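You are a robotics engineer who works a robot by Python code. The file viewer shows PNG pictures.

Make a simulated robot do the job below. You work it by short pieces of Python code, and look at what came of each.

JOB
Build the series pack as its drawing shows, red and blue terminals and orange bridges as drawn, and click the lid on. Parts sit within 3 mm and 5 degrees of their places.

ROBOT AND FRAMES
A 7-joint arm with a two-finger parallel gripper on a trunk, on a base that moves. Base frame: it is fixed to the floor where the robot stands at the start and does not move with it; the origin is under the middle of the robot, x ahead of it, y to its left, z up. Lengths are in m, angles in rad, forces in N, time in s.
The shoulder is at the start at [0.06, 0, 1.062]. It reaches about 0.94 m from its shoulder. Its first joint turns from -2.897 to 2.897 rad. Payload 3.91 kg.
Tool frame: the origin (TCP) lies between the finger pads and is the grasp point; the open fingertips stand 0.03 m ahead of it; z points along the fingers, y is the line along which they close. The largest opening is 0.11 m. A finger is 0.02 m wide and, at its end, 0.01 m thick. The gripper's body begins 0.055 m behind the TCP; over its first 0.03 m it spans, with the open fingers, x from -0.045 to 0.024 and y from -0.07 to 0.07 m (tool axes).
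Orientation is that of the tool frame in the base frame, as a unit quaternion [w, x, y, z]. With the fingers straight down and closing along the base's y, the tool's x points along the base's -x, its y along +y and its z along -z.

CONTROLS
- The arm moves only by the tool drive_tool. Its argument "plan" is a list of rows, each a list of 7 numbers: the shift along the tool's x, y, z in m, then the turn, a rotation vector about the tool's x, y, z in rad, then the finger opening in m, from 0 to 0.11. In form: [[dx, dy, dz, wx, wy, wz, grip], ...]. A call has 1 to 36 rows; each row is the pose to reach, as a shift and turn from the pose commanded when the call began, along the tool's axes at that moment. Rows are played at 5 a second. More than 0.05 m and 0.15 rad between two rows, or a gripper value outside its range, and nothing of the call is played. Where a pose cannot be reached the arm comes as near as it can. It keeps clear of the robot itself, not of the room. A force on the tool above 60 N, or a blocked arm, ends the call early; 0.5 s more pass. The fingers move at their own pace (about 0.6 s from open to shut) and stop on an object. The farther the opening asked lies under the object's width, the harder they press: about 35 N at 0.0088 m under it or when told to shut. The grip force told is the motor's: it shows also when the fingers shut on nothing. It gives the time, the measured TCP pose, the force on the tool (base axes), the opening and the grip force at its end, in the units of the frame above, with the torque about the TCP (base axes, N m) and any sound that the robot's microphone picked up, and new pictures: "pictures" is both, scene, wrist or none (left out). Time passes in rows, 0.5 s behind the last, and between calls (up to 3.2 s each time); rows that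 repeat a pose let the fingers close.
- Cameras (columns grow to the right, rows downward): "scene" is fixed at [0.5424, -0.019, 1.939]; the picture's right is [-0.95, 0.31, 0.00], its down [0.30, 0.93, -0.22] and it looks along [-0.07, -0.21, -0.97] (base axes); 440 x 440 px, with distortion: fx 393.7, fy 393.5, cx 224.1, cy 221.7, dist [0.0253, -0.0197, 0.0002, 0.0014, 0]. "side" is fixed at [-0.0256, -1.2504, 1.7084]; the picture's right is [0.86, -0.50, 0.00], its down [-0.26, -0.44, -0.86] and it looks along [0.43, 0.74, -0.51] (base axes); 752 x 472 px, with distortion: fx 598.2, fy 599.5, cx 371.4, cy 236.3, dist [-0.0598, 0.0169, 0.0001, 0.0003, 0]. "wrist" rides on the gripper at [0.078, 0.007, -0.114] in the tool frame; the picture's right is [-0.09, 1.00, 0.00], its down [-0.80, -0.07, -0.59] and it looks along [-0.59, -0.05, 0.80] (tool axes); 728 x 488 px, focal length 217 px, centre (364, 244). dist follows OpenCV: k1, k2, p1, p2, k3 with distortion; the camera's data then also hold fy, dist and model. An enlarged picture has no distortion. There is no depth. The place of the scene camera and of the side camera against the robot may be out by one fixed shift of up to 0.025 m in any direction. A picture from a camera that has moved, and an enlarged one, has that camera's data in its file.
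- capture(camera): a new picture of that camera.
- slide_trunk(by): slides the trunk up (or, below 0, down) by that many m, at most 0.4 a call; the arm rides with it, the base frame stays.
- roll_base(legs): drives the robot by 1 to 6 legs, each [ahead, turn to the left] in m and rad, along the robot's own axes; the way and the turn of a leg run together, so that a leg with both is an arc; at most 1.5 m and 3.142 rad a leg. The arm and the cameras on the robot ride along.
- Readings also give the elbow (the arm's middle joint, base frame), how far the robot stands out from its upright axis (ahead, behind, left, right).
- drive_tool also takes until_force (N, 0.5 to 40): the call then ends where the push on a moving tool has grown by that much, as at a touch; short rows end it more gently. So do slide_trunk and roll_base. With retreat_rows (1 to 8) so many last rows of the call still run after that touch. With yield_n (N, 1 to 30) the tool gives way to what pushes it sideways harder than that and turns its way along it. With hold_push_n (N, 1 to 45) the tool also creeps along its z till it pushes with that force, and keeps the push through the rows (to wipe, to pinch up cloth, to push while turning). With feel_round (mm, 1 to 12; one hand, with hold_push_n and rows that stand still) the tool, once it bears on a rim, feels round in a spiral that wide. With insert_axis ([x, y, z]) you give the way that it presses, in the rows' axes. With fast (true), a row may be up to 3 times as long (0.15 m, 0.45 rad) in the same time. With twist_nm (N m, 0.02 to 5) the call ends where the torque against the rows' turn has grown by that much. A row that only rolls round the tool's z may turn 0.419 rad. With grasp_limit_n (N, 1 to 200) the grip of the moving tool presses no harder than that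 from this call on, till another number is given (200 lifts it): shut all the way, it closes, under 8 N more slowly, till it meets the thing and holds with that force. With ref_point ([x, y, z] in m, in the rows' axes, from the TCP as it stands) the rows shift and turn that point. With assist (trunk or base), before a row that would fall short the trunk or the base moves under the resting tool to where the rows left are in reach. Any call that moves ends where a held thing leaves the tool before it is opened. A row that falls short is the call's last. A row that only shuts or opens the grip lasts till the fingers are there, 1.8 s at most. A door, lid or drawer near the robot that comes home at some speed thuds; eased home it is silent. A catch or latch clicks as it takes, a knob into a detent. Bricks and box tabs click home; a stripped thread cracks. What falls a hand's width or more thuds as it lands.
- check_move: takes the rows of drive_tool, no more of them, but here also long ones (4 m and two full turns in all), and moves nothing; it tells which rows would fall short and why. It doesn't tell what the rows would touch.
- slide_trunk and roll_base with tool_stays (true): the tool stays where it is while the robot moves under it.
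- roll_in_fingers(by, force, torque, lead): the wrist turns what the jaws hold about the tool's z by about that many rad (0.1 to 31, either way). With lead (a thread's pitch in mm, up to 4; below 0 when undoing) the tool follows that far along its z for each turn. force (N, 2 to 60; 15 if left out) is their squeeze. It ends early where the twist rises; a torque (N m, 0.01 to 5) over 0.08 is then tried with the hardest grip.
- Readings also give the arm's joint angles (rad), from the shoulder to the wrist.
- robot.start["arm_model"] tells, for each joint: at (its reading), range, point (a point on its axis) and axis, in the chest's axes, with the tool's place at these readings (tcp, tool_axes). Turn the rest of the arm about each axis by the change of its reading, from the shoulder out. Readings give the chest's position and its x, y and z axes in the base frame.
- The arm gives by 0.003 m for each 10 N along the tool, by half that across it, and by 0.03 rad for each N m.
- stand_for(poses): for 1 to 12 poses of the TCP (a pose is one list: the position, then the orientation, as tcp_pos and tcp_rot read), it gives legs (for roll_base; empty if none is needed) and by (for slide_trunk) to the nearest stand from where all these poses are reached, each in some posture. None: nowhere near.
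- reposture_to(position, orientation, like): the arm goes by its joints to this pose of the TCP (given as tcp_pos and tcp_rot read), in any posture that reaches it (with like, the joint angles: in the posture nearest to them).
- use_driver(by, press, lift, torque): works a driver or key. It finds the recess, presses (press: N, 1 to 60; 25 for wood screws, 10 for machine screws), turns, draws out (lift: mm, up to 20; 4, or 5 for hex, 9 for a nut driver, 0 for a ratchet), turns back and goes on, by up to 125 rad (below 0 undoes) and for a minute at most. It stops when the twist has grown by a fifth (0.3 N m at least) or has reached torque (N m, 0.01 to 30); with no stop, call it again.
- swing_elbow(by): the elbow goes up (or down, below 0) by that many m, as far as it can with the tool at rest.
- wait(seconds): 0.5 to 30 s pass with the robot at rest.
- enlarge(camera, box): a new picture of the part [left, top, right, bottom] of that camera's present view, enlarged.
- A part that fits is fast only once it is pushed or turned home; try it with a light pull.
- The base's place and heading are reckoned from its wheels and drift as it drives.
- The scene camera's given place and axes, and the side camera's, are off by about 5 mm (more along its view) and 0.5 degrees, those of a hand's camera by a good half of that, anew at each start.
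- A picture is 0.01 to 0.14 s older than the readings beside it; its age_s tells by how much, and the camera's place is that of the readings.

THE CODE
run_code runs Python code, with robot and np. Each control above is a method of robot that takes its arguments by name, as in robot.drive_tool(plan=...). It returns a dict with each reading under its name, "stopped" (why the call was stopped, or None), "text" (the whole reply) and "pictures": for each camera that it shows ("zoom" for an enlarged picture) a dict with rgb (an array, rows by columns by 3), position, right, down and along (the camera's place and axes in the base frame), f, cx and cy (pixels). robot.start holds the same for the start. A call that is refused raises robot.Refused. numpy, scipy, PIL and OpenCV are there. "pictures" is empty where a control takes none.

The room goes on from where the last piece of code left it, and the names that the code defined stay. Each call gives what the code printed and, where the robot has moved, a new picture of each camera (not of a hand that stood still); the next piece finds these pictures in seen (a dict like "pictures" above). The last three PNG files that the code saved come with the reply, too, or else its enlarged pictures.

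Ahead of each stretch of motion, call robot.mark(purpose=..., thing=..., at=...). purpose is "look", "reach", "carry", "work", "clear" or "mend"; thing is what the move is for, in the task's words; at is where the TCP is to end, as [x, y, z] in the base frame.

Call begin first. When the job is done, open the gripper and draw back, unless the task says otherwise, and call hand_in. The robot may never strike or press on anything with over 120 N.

Request:
begin()

```text
The code runs in /workdir/runs/start0.
t: 0.0
tcp_pos: [0.2666, -0.3668, 1.193]
tcp_rot: [-0.001, 0.0, 1.0, 0.0]
contact_force: [0.0, -0.2, -0.8]
moment: [0.03, 0.0, -0.01]
finger_gap: 0.1099
finger_force: 0.0
joint angles: [-0.925, -0.613, -1.431, 1.703, -0.606, 1.541, -0.456]
elbow: [-0.0374, -0.1965, 1.3759]
trunk travel left (down, up): [-0.507, 0.103]
robot x, y, heading: [-0.0003, -0.0013, -0.004]
stands out: [0.318, 0.25, 0.258, 0.437]
chest position: [0.0009, 0.0, 1.0626]
chest axes: [[1.0, 0.0, 0.0], [0.0, 1.0, 0.0001], [0.0, -0.0001, 1.0]]
at 0 s; pictures: scene, wrist, side
```

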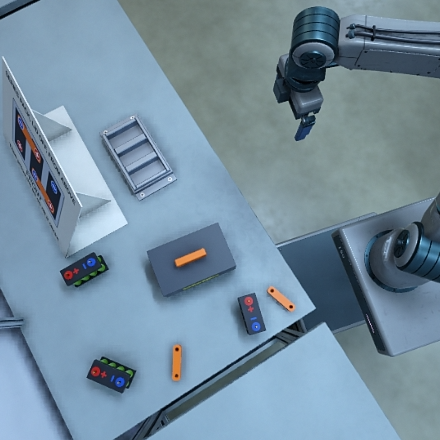

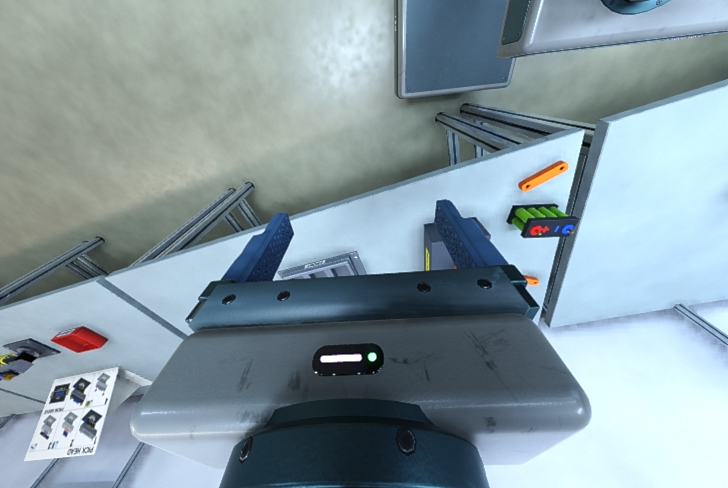

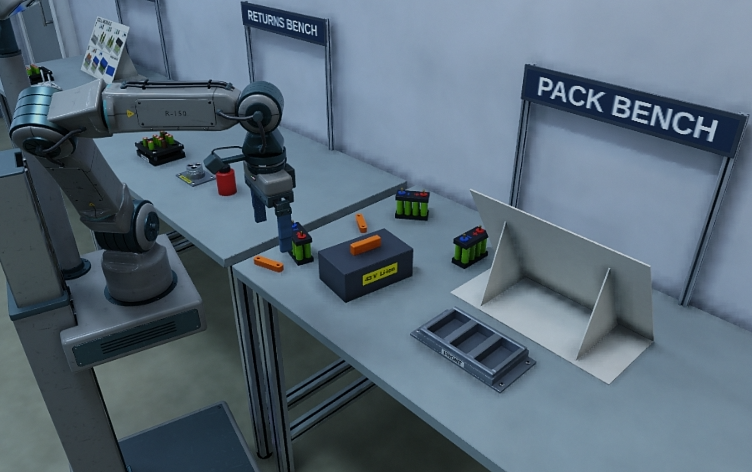

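```python
import json
print(robot.start.keys())
print(robot.start['text'])
print(robot.start['arm_model'])
from PIL import Image
def save(p,name):
    Image.fromarray(np.asarray(p['rgb']).astype(np.uint8)).save(name)
r=robot.enlarge(camera='scene',box=[0,50,110,270]); p=r['pictures']['zoom']; print({k:(v if k!='rgb' else v.shape) for k,v in p.items()}); save(p,'draw.png'); Zdraw=p
r=robot.enlarge(camera='scene',box=[90,105,190,205]); p=r['pictures']['zoom']; save(p,'tray.png'); Ztray=p
r=robot.enlarge(camera='side',box=[400,290,550,400]); p=r['pictures']['zoom']; save(p,'trayside.png'); Ztrays=p
print(r['text'])
```

```text
dict_keys(['stopped', 'text', 't', 'tcp_pos', 'tcp_rot', 'contact_force', 'moment', 'finger_gap', 'finger_force', 'joint angles', 'elbow', 'trunk travel left (down, up)', 'robot x, y, heading', 'stands out', 'chest position', 'chest axes', 'pictures', 'arm_model'])
t: 0.0
tcp_pos: [0.2666, -0.3668, 1.193]
tcp_rot: [-0.001, 0.0, 1.0, 0.0]
contact_force: [0.0, -0.2, -0.8]
moment: [0.03, 0.0, -0.01]
finger_gap: 0.1099
finger_force: 0.0
joint angles: [-0.925, -0.613, -1.431, 1.703, -0.606, 1.541, -0.456]
elbow: [-0.0374, -0.1965, 1.3759]
trunk travel left (down, up): [-0.507, 0.103]
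robot x, y, heading: [-0.0003, -0.0013, -0.004]
stands out: [0.318, 0.25, 0.258, 0.437]
chest position: [0.0009, 0.0, 1.0626]
chest axes: [[1.0, 0.0, 0.0], [0.0, 1.0, 0.0001], [0.0, -0.0001, 1.0]]
{'at': [-0.92415, -0.61174, -1.43065, 1.70362, -0.60511, 1.54165, -0.45623], 'range': [[-2.86234, 2.86234], [-1.46608, 2.05949], [-2.56563, 2.56563], [0.03491, 2.56563], [-2.86234, 2.86234], [-2.00713, 2.00713], [-3.00197, 3.00197]], 'point': [[0.06, 0.0001, -0.1599], [0.06, 0.0001, 0.0001], [0.0206, -0.0522, 0.0934], [-0.039, -0.1932, 0.3142], [0.0529, -0.2622, 0.342], [0.2665, -0.3669, 0.3351], [0.2665, -0.3669, 0.2651]], 'axis': [[0.0, -0.0001, -1.0], [-0.7981, 0.6025, 0.0], [-0.346, -0.4584, 0.8186], [0.3769, 0.7311, 0.5687], [0.8975, -0.4401, -0.0289], [0.4403, 0.8978, 0.0], [0.0002, -0.0001, -1.0]], 'slides': [False, False, False, False, False, False, False], 'tcp': [0.2665, -0.367, 0.1301], 'tool_axes': [[-1.0, -0.0002, -0.0002], [-0.0002, 1.0, -0.0001], [0.0002, -0.0001, -1.0]]}
{'position': array([ 0.5424, -0.019 ,  1.939 ]), 'right': array([-0.9506,  0.3104,  0.    ]), 'down': array([ 0.3025,  0.9264, -0.2241]), 'along': array([-0.0696, -0.2131, -0.9746]), 'f': 790.1, 'cx': 451.0, 'cy': 343.1, 'age_s': 0.088, 'rgb': (440, 440, 3)}
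4.24 times; it has an f, cx and cy of its own
at 0 s; pictures: draw.png, tray.png, trayside.png
```

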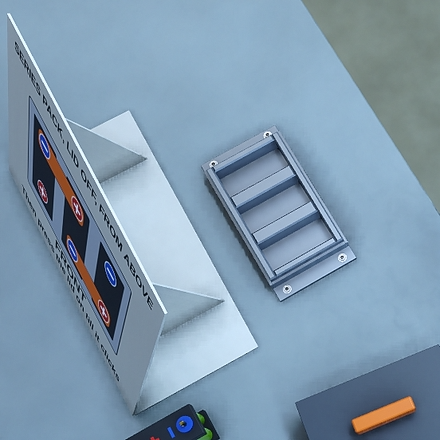

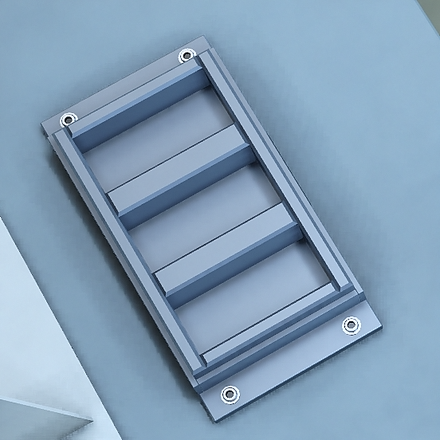

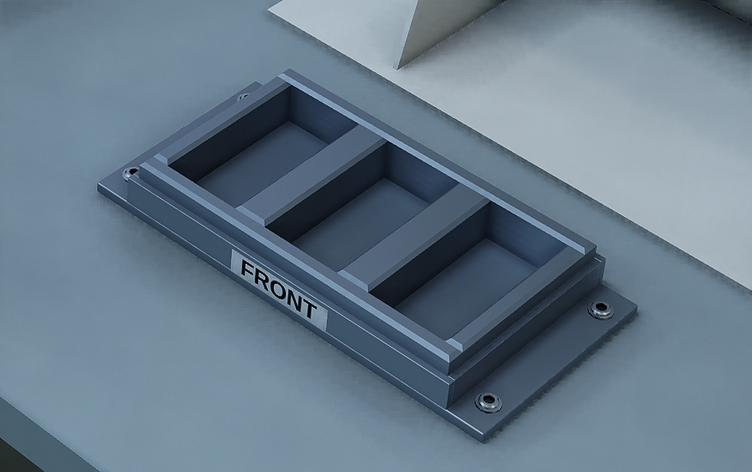

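```python
import cv2
r=robot.enlarge(camera='scene',box=[0,85,74,159]); pa=r['pictures']['zoom']; save(pa,'d1.png')
r=robot.enlarge(camera='scene',box=[0,150,90,240]); pb=r['pictures']['zoom']; save(pb,'d2.png')
def ray(p,u,v):
    d=np.array(p['right'])*(u-p['cx'])/p['f']+np.array(p['down'])*(v-p['cy'])/p.get('fy',p['f'])+np.array(p['along'])
    return np.array(p['position']),d/np.linalg.norm(d)
def proj(p,X):
    X=np.asarray(X)-np.array(p['position'])
    z=X@np.array(p['along'])
    return np.stack([p['cx']+p['f']*(X@np.array(p['right']))/z,p['cy']+p.get('fy',p['f'])*(X@np.array(p['down']))/z],-1)
# rectify using mosaics
src=np.float32([[8,12],[167,312],[133,414],[9,165]])
dst=np.float32([[0,0],[900,0],[900,600],[0,600]])
H=cv2.getPerspectiveTransform(dst,src)
uu,vv=np.meshgrid(np.arange(900),np.arange(600))
q=cv2.perspectiveTransform(np.stack([uu,vv],-1).astype(np.float32),H)
xn=(q[...,0]-Zdraw['cx'])/Zdraw['f']; yn=(q[...,1]-Zdraw['cy'])/Zdraw['f']
out=cv2.remap(np.asarray(Zdraw['rgb']).astype(np.uint8),q[...,0],q[...,1],cv2.INTER_CUBIC)
for p in (pb,pa):
    mx=(xn*p['f']+p['cx']).astype(np.float32);my=(yn*p['f']+p['cy']).astype(np.float32)
    o=cv2.remap(np.asarray(p['rgb']).astype(np.uint8),mx,my,cv2.INTER_CUBIC)
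    m=(mx>1)&(mx<438)&(my>1)&(my<438)
    out[m]=o[m]
Image.fromarray(out).save('rect.png')
```

```text
at 0 s; pictures: d1.png, d2.png, rect.png
```

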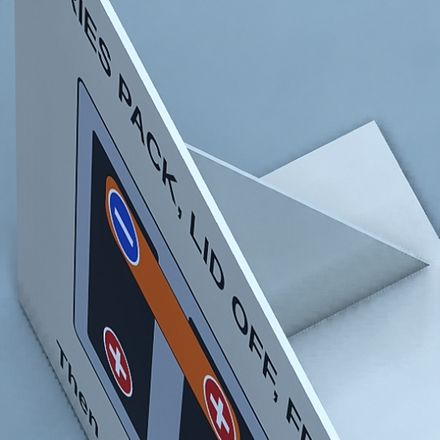

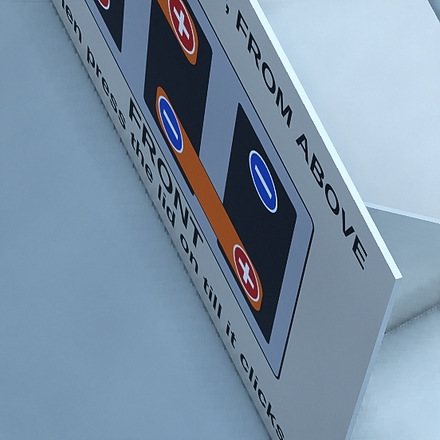

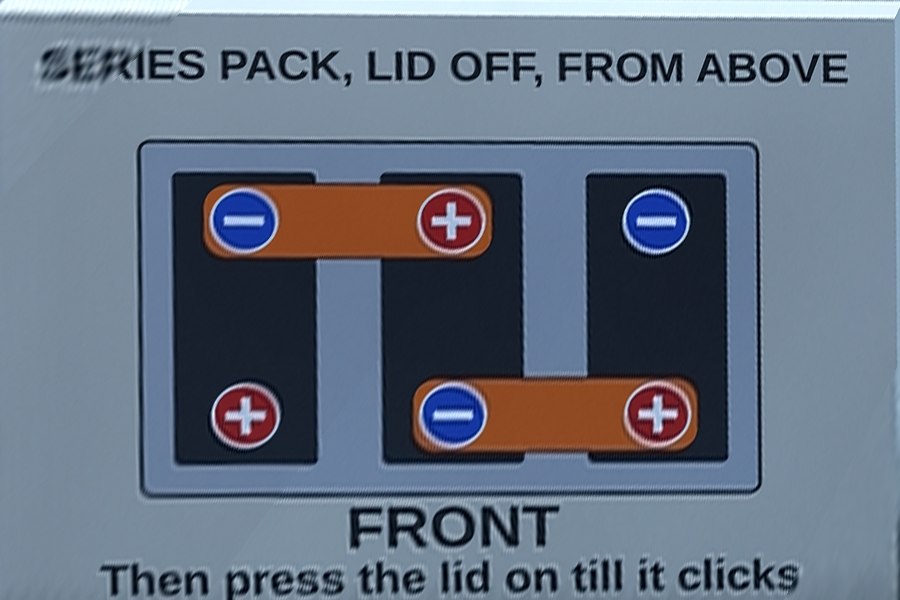

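```python
Z={}
def zoom(name,cam,cx,cy,w,sv=True):
    W,Hh={'scene':(440,440),'side':(752,472),'wrist':(728,488)}[cam]
    h=w*Hh/W
    box=[int(round(cx-w/2)),int(round(cy-h/2)),int(round(cx+w/2)),int(round(cy+h/2))]
    r=robot.enlarge(camera=cam,box=box); p=r['pictures']['zoom']; Z[name]=p
    if sv:
        im=Image.fromarray(np.asarray(p['rgb']).astype(np.uint8))
        im=im.resize((im.width*2,im.height*2),Image.BICUBIC); im.save(name+'.png')
    return p
zoom('mA','scene',265,308,74); zoom('mB','scene',84,270,74); zoom('mC','scene',111,375,74)
```

```text
at 0 s; pictures: mA.png, mB.png, mC.png
```

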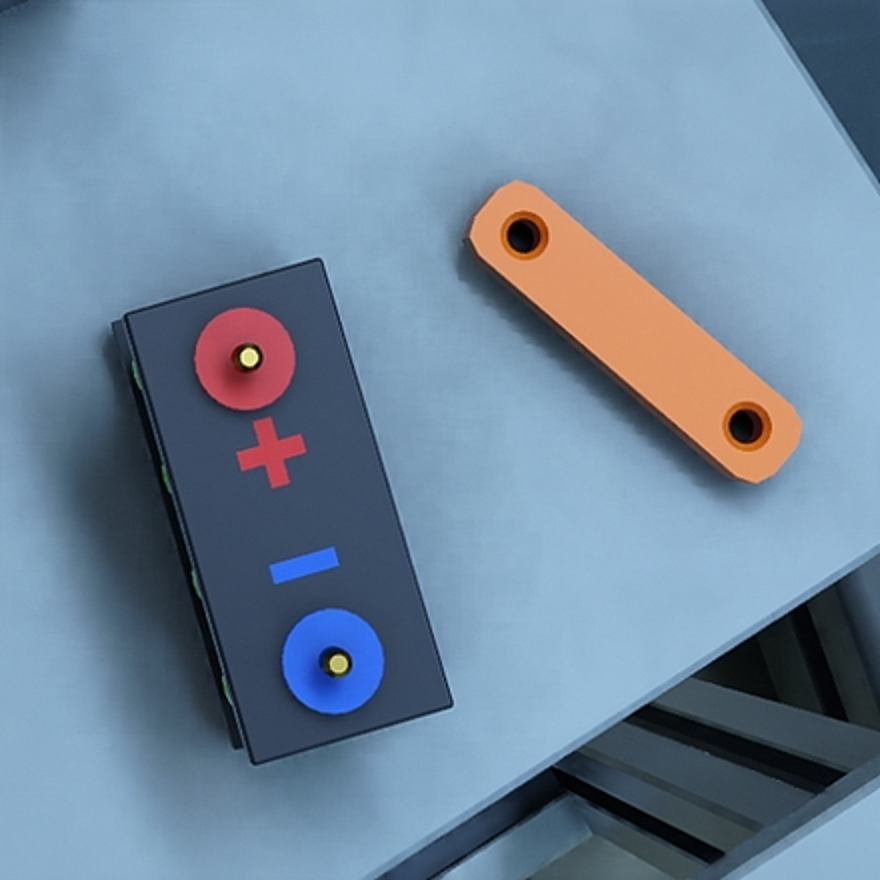

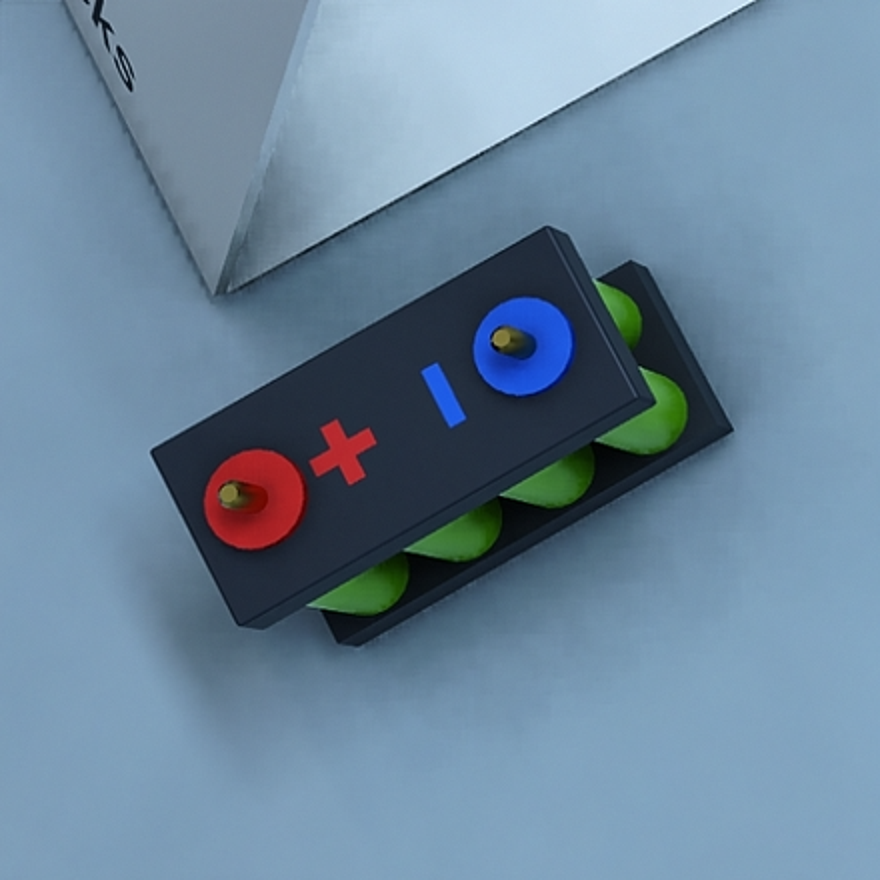

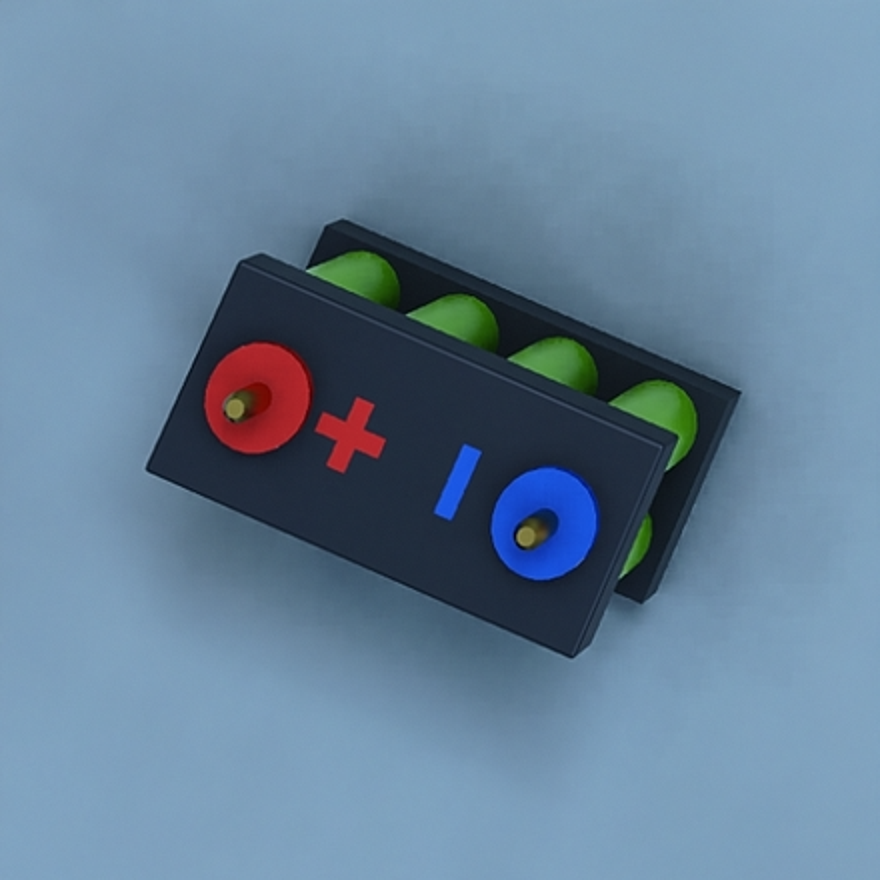

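```python
zoom('sA','side',290,250,126); zoom('sB','side',445,228,140); zoom('sL','side',365,258,150)
```

```text
at 0 s; pictures: sA.png, sB.png, sL.png
```

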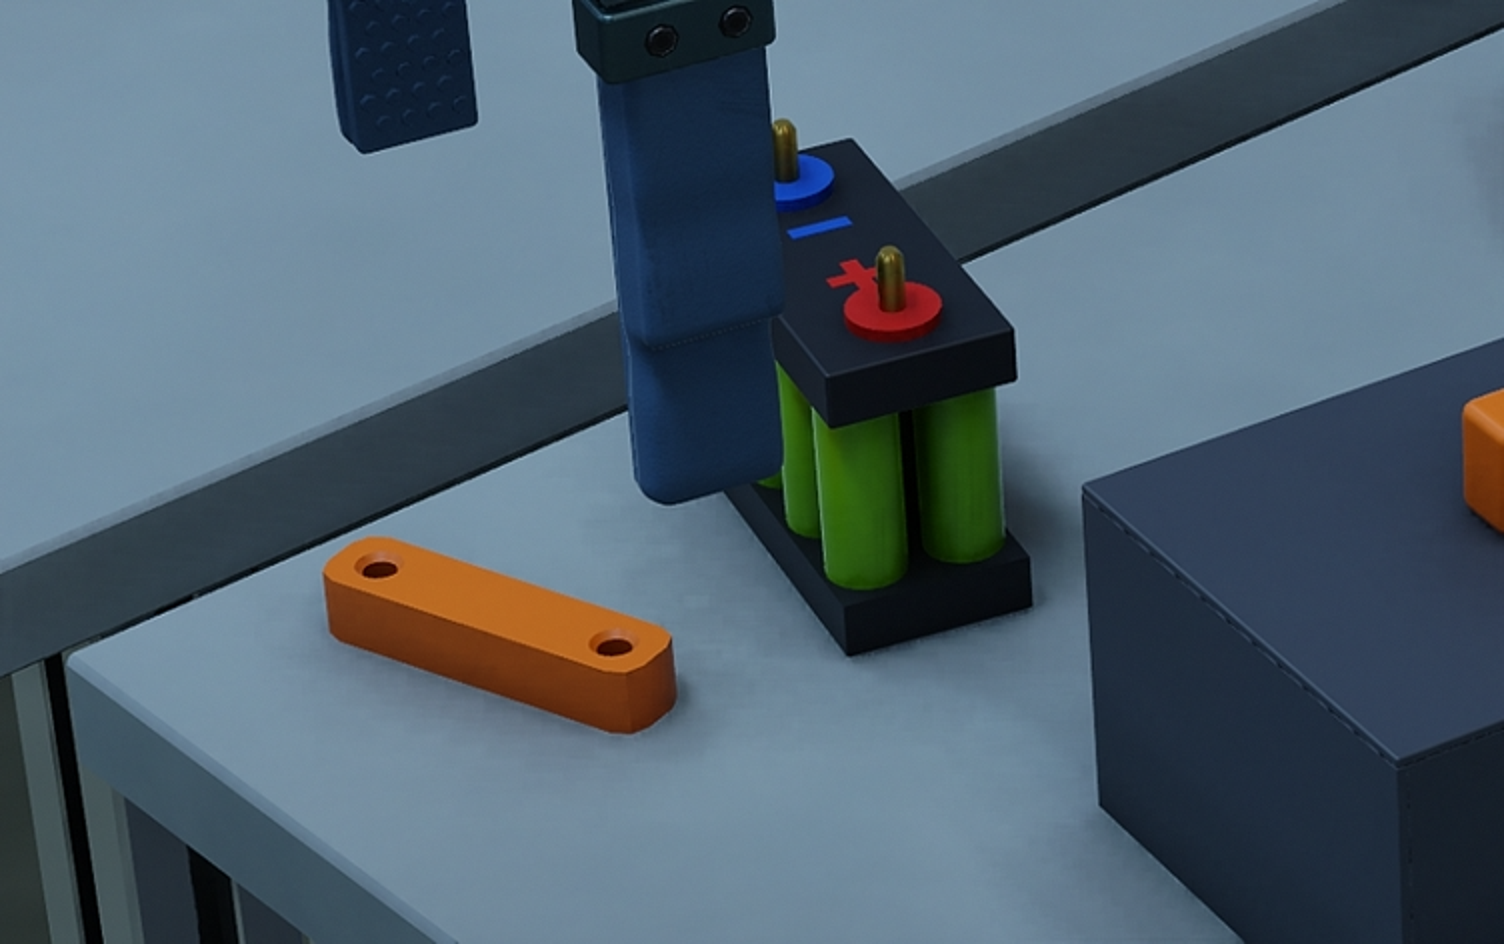

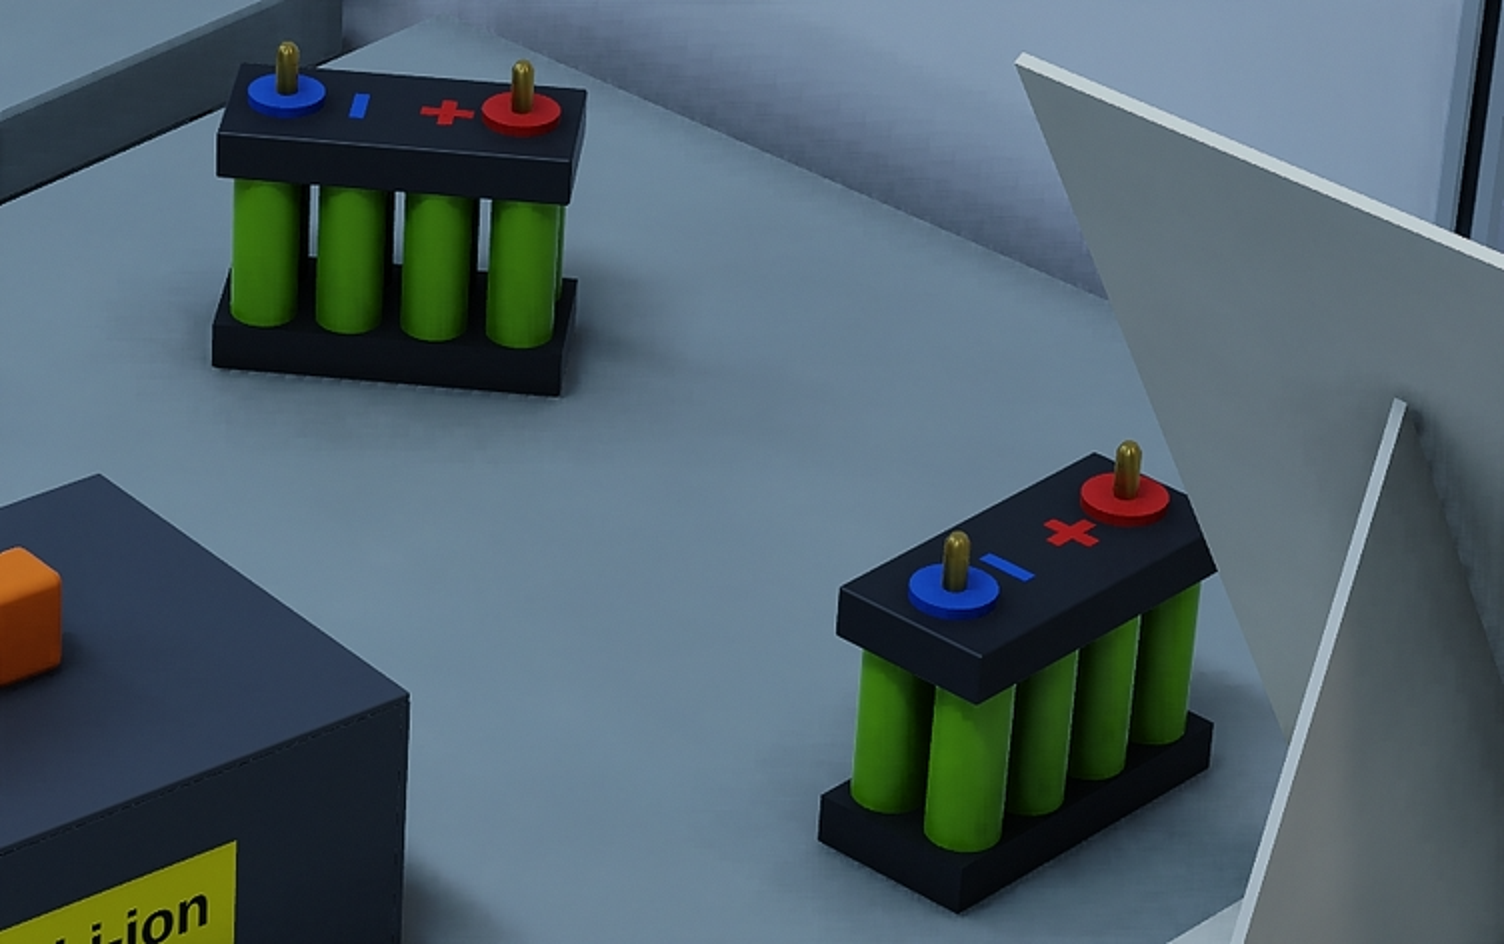

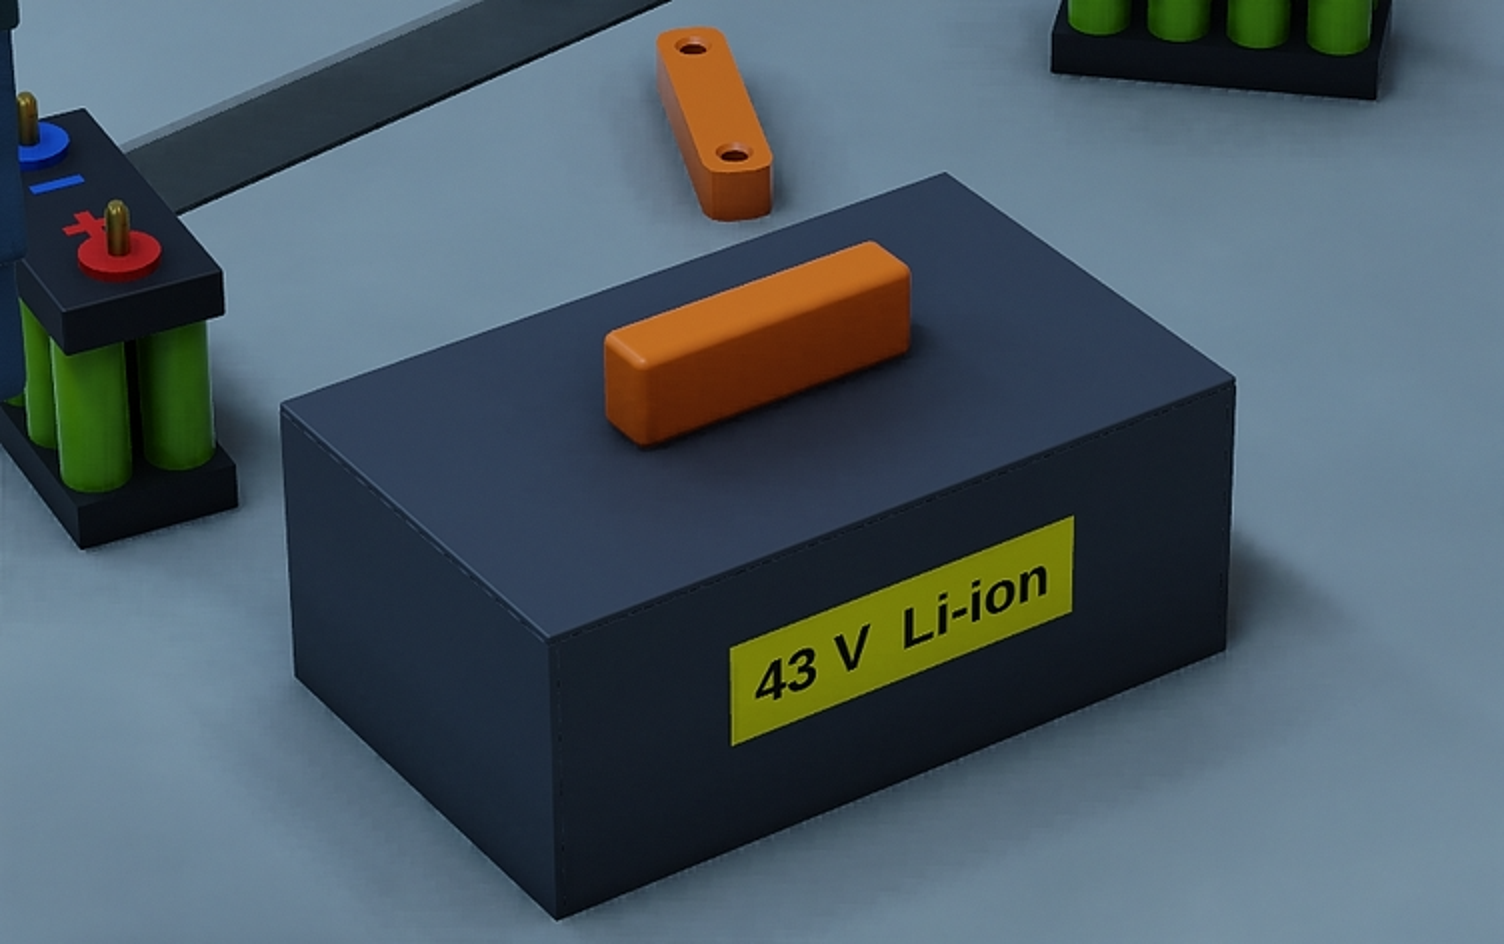

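```python
zoom('L','scene',191,260,100); zoom('b2','scene',176,362,74); zoom('wA','wrist',540,200,130)
```

```text
at 0 s; pictures: L.png, b2.png, wA.png
```

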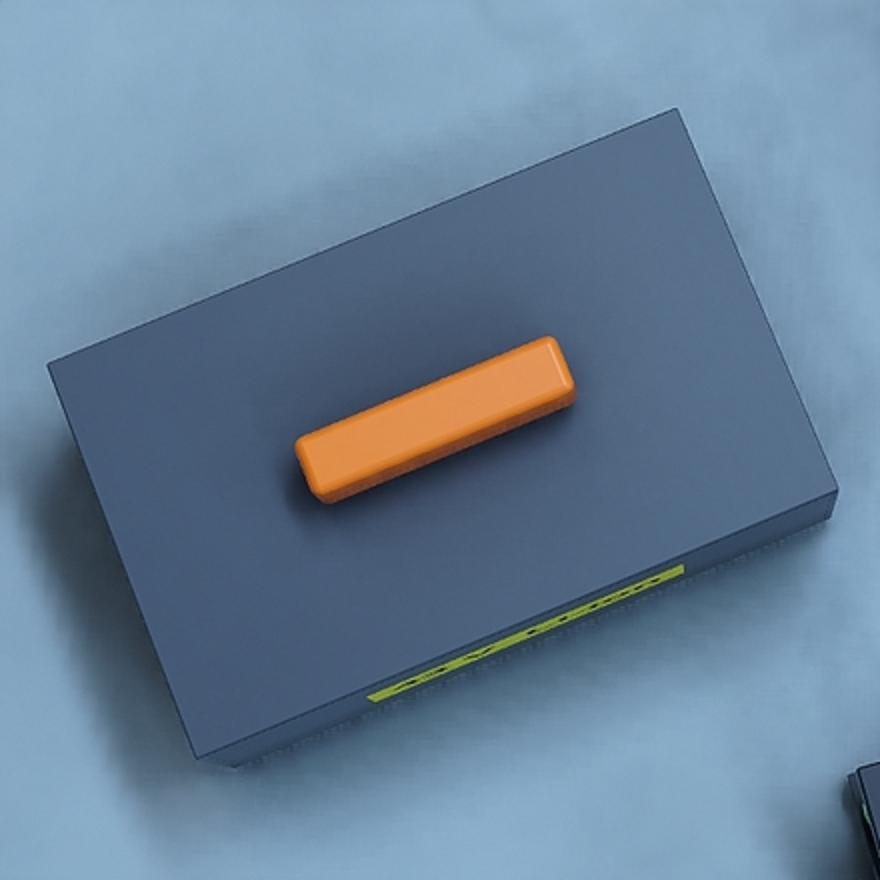

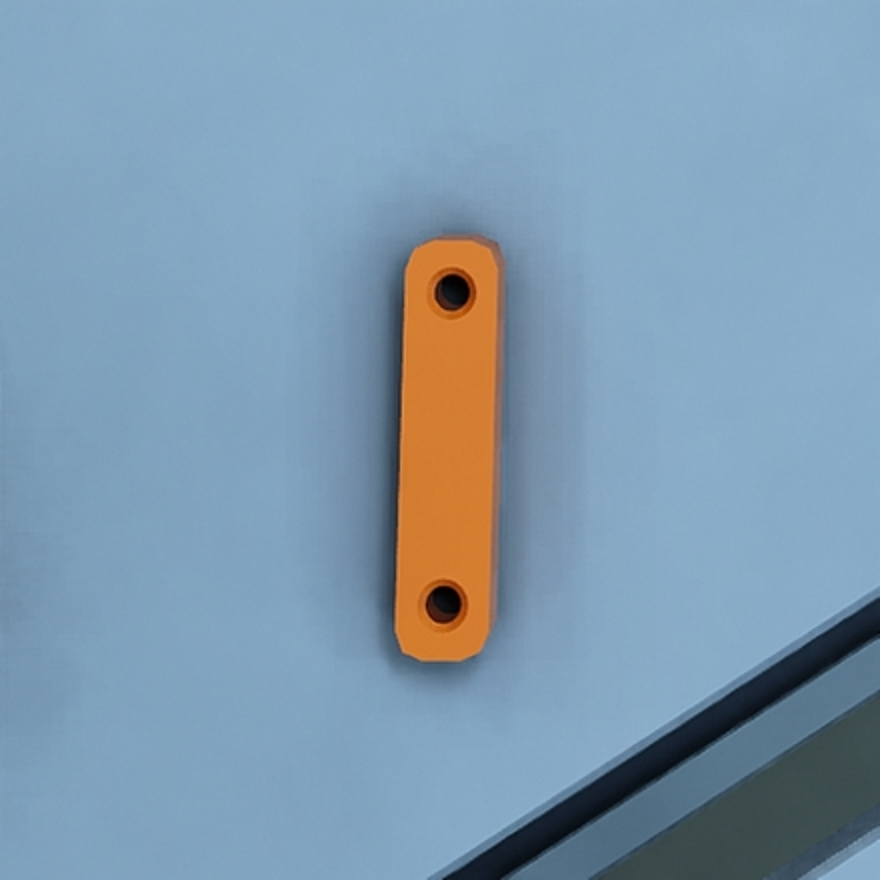

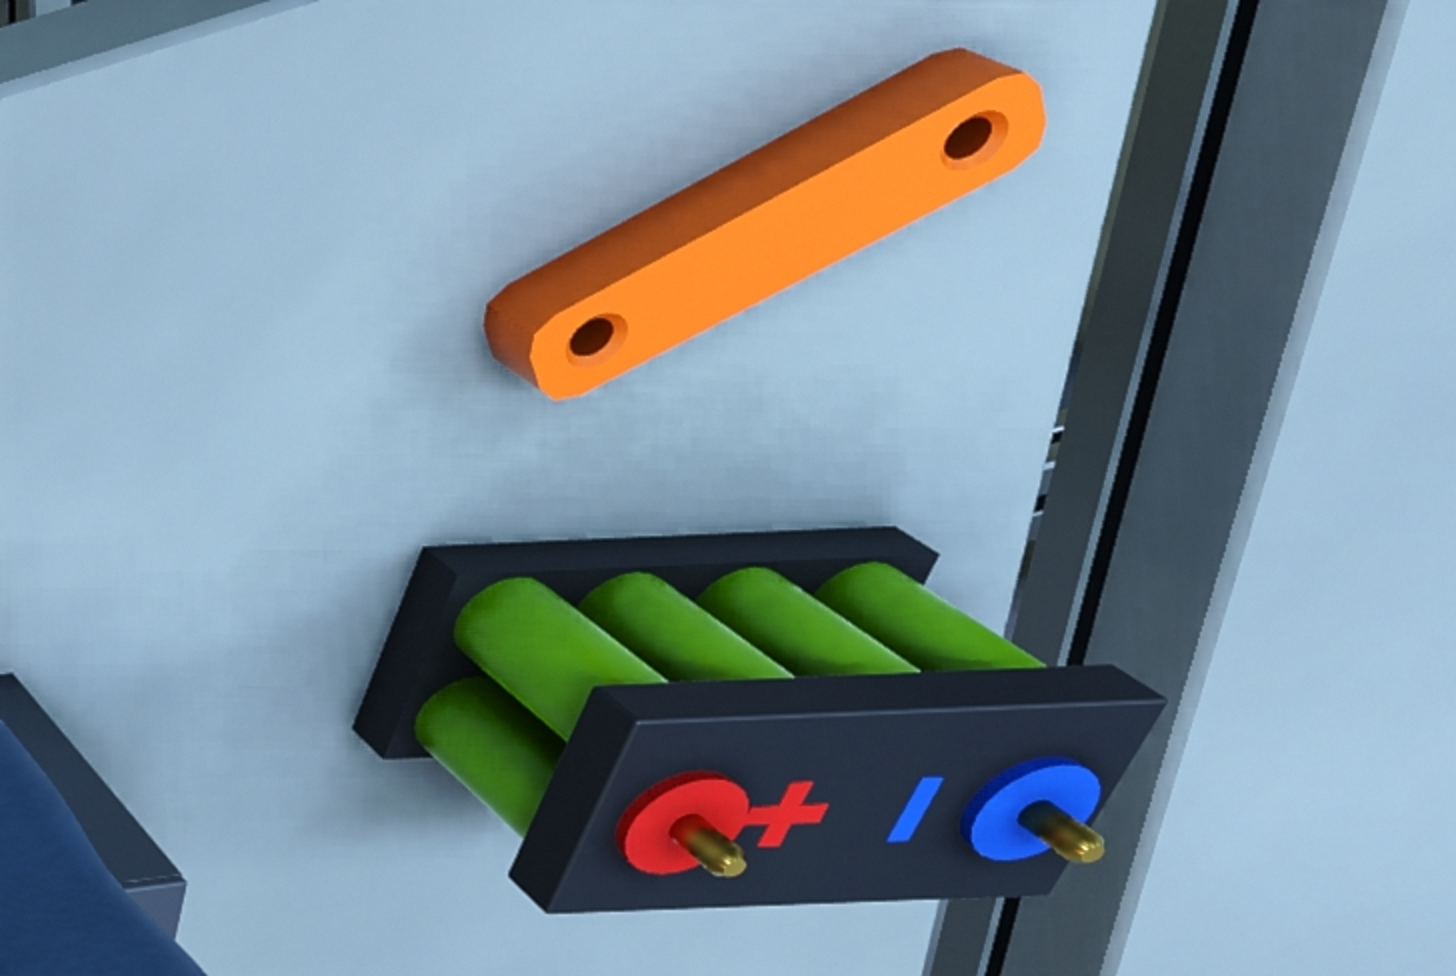

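```python
zoom('T','scene',139,156,90); zoom('sT','side',474,349,140); zoom('wT','wrist',322,260,122)
for k in ['T','sT','wT']: print({a:(v if a!='rgb' else v.shape) for a,v in Z[k].items()})
print({a:(v if a!='rgb' else v.shape) for a,v in robot.start['pictures']['wrist'].items()})
```

```text
{'position': array([ 0.5424, -0.019 ,  1.939 ]), 'right': array([-0.9506,  0.3104,  0.    ]), 'down': array([ 0.3025,  0.9264, -0.2241]), 'along': array([-0.0696, -0.2131, -0.9746]), 'f': 1926.5, 'cx': 636.0, 'cy': 541.1, 'age_s': 0.088, 'rgb': (440, 440, 3)}
{'position': array([-0.0256, -1.2504,  1.7084]), 'right': array([ 0.8642, -0.5031,  0.    ]), 'down': array([-0.2581, -0.4434, -0.8584]), 'along': array([ 0.4318,  0.7419, -0.513 ]), 'f': 3164.9, 'cx': -170.9, 'cy': -363.0, 'age_s': 0.113, 'rgb': (472, 752, 3)}
{'position': array([ 0.1884, -0.3593,  1.3044]), 'right': array([8.90e-02, 9.96e-01, 2.00e-04]), 'down': array([ 0.8002, -0.0716,  0.5955]), 'along': array([ 0.5931, -0.0528, -0.8034]), 'f': 1290.7, 'cx': 614.0, 'cy': 148.8, 'age_s': 0.082, 'rgb': (488, 728, 3)}
{'position': array([ 0.1884, -0.3593,  1.3044]), 'right': array([8.90e-02, 9.96e-01, 2.00e-04]), 'down': array([ 0.8002, -0.0716,  0.5955]), 'along': array([ 0.5931, -0.0528, -0.8034]), 'f': 216.9, 'cx': 364.0, 'cy': 244.0, 'age_s': 0.082, 'rgb': (488, 728, 3)}
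at 0 s; pictures: T.png, sT.png, wT.png
```

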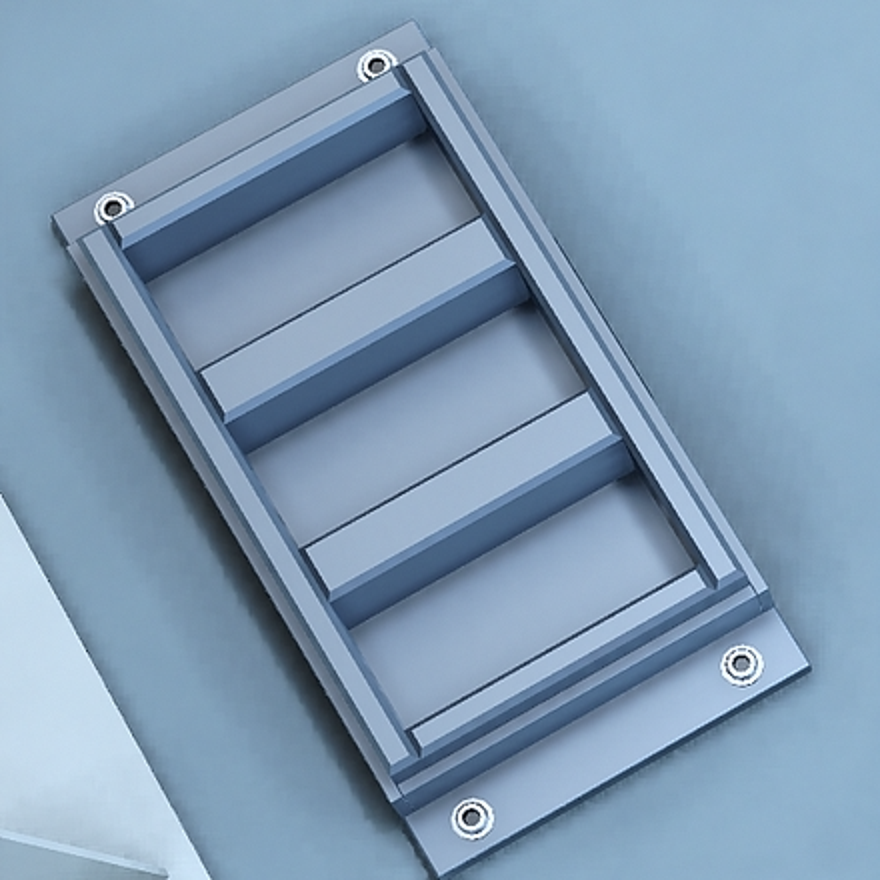

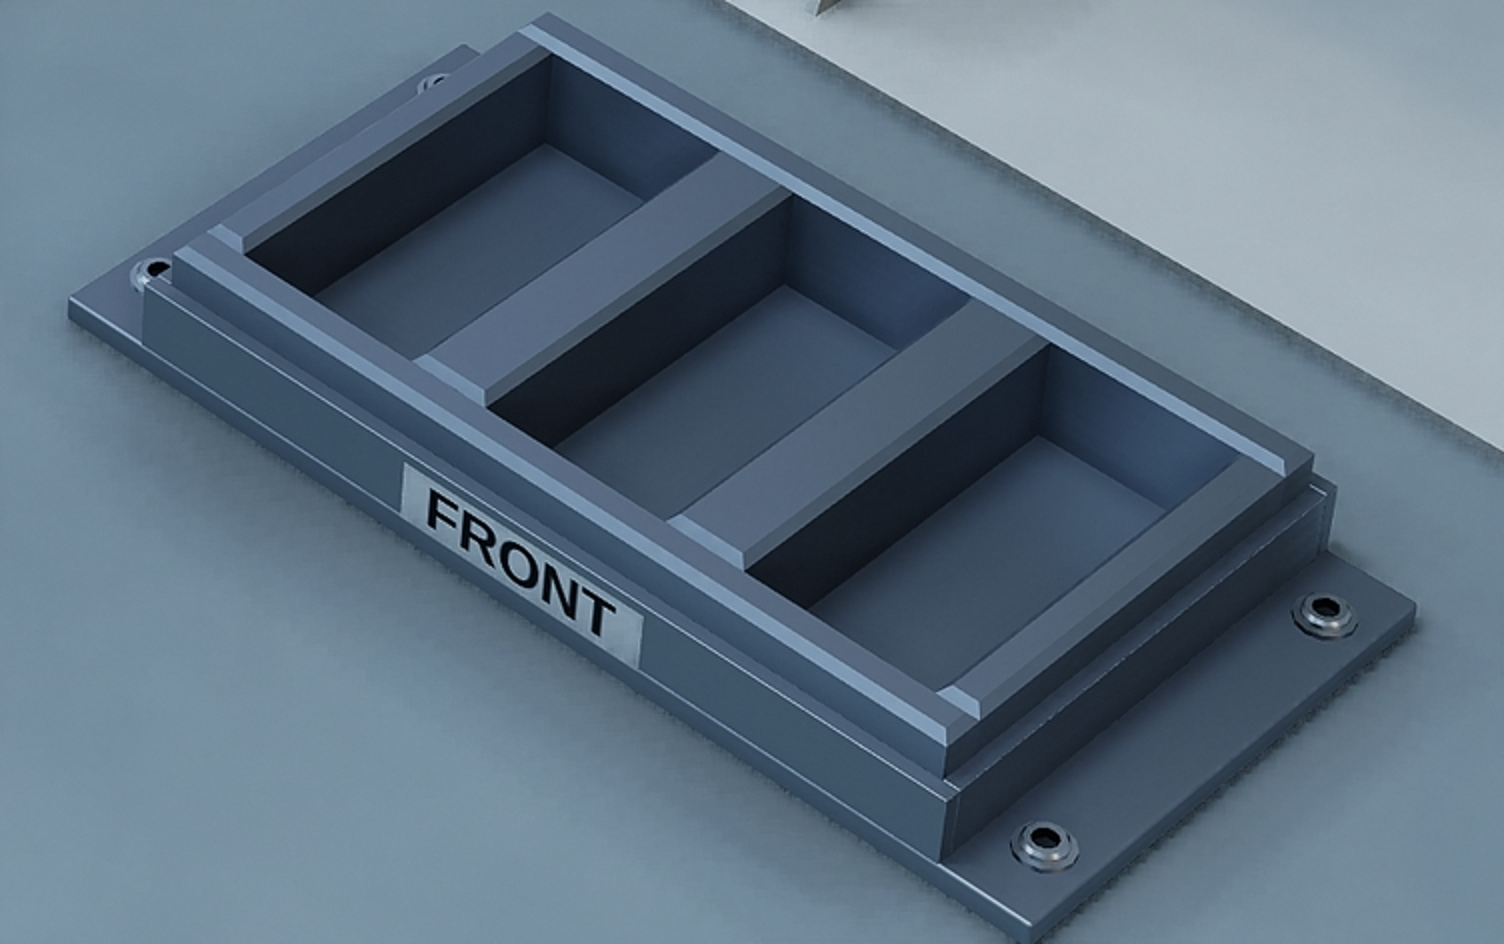

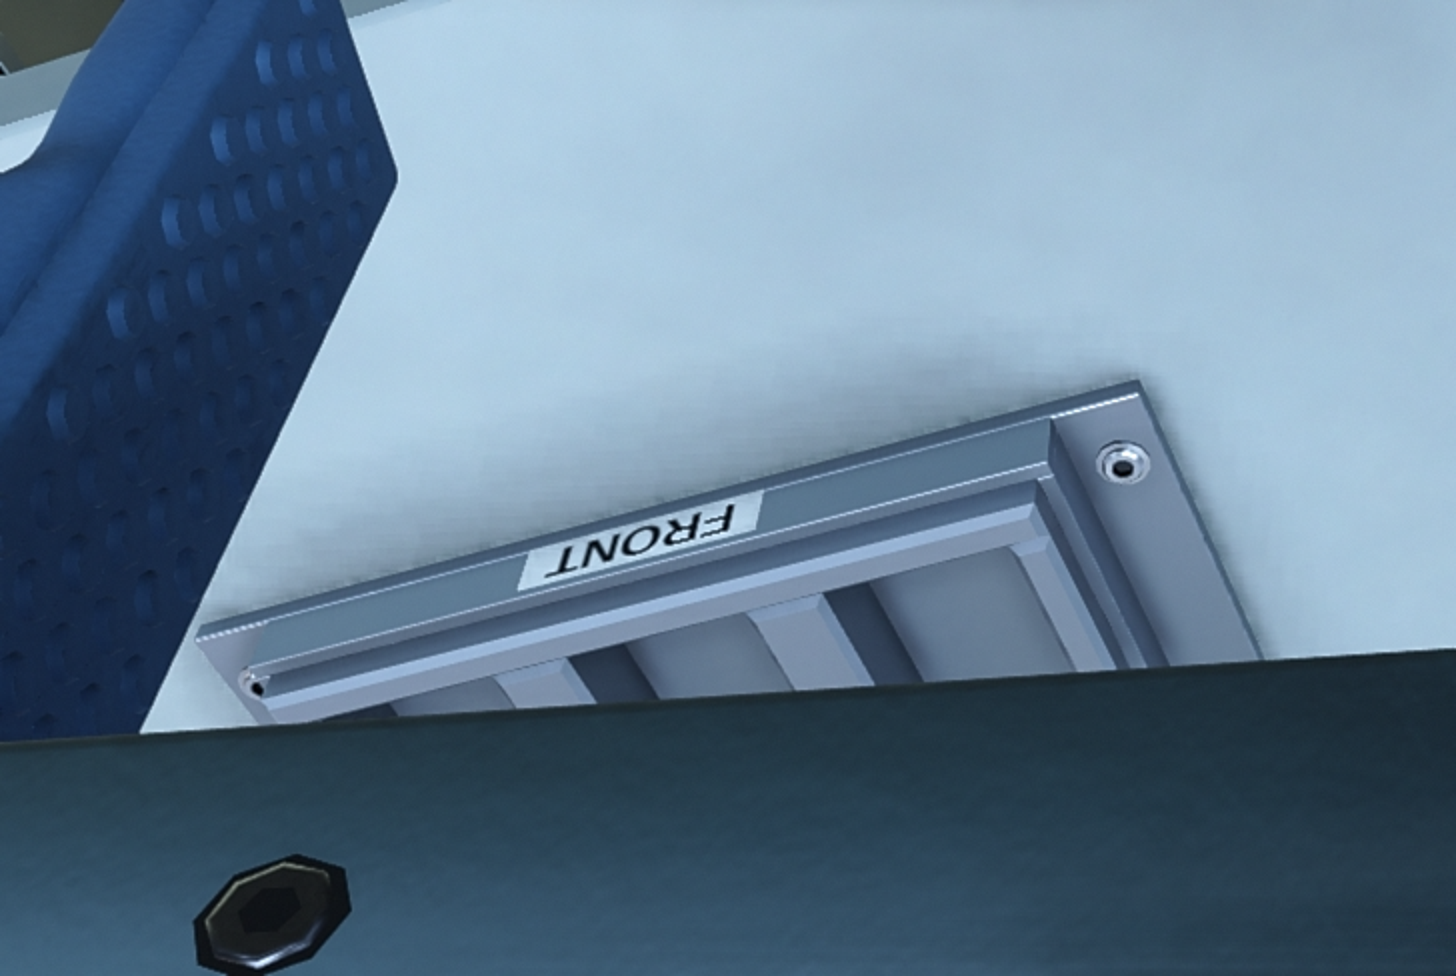

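```python
zoom('F','scene',303,110,74); zoom('sF','side',272,218,126); zoom('wF','wrist',364,250,330)
```

```text
at 0 s; pictures: F.png, sF.png, wF.png
```

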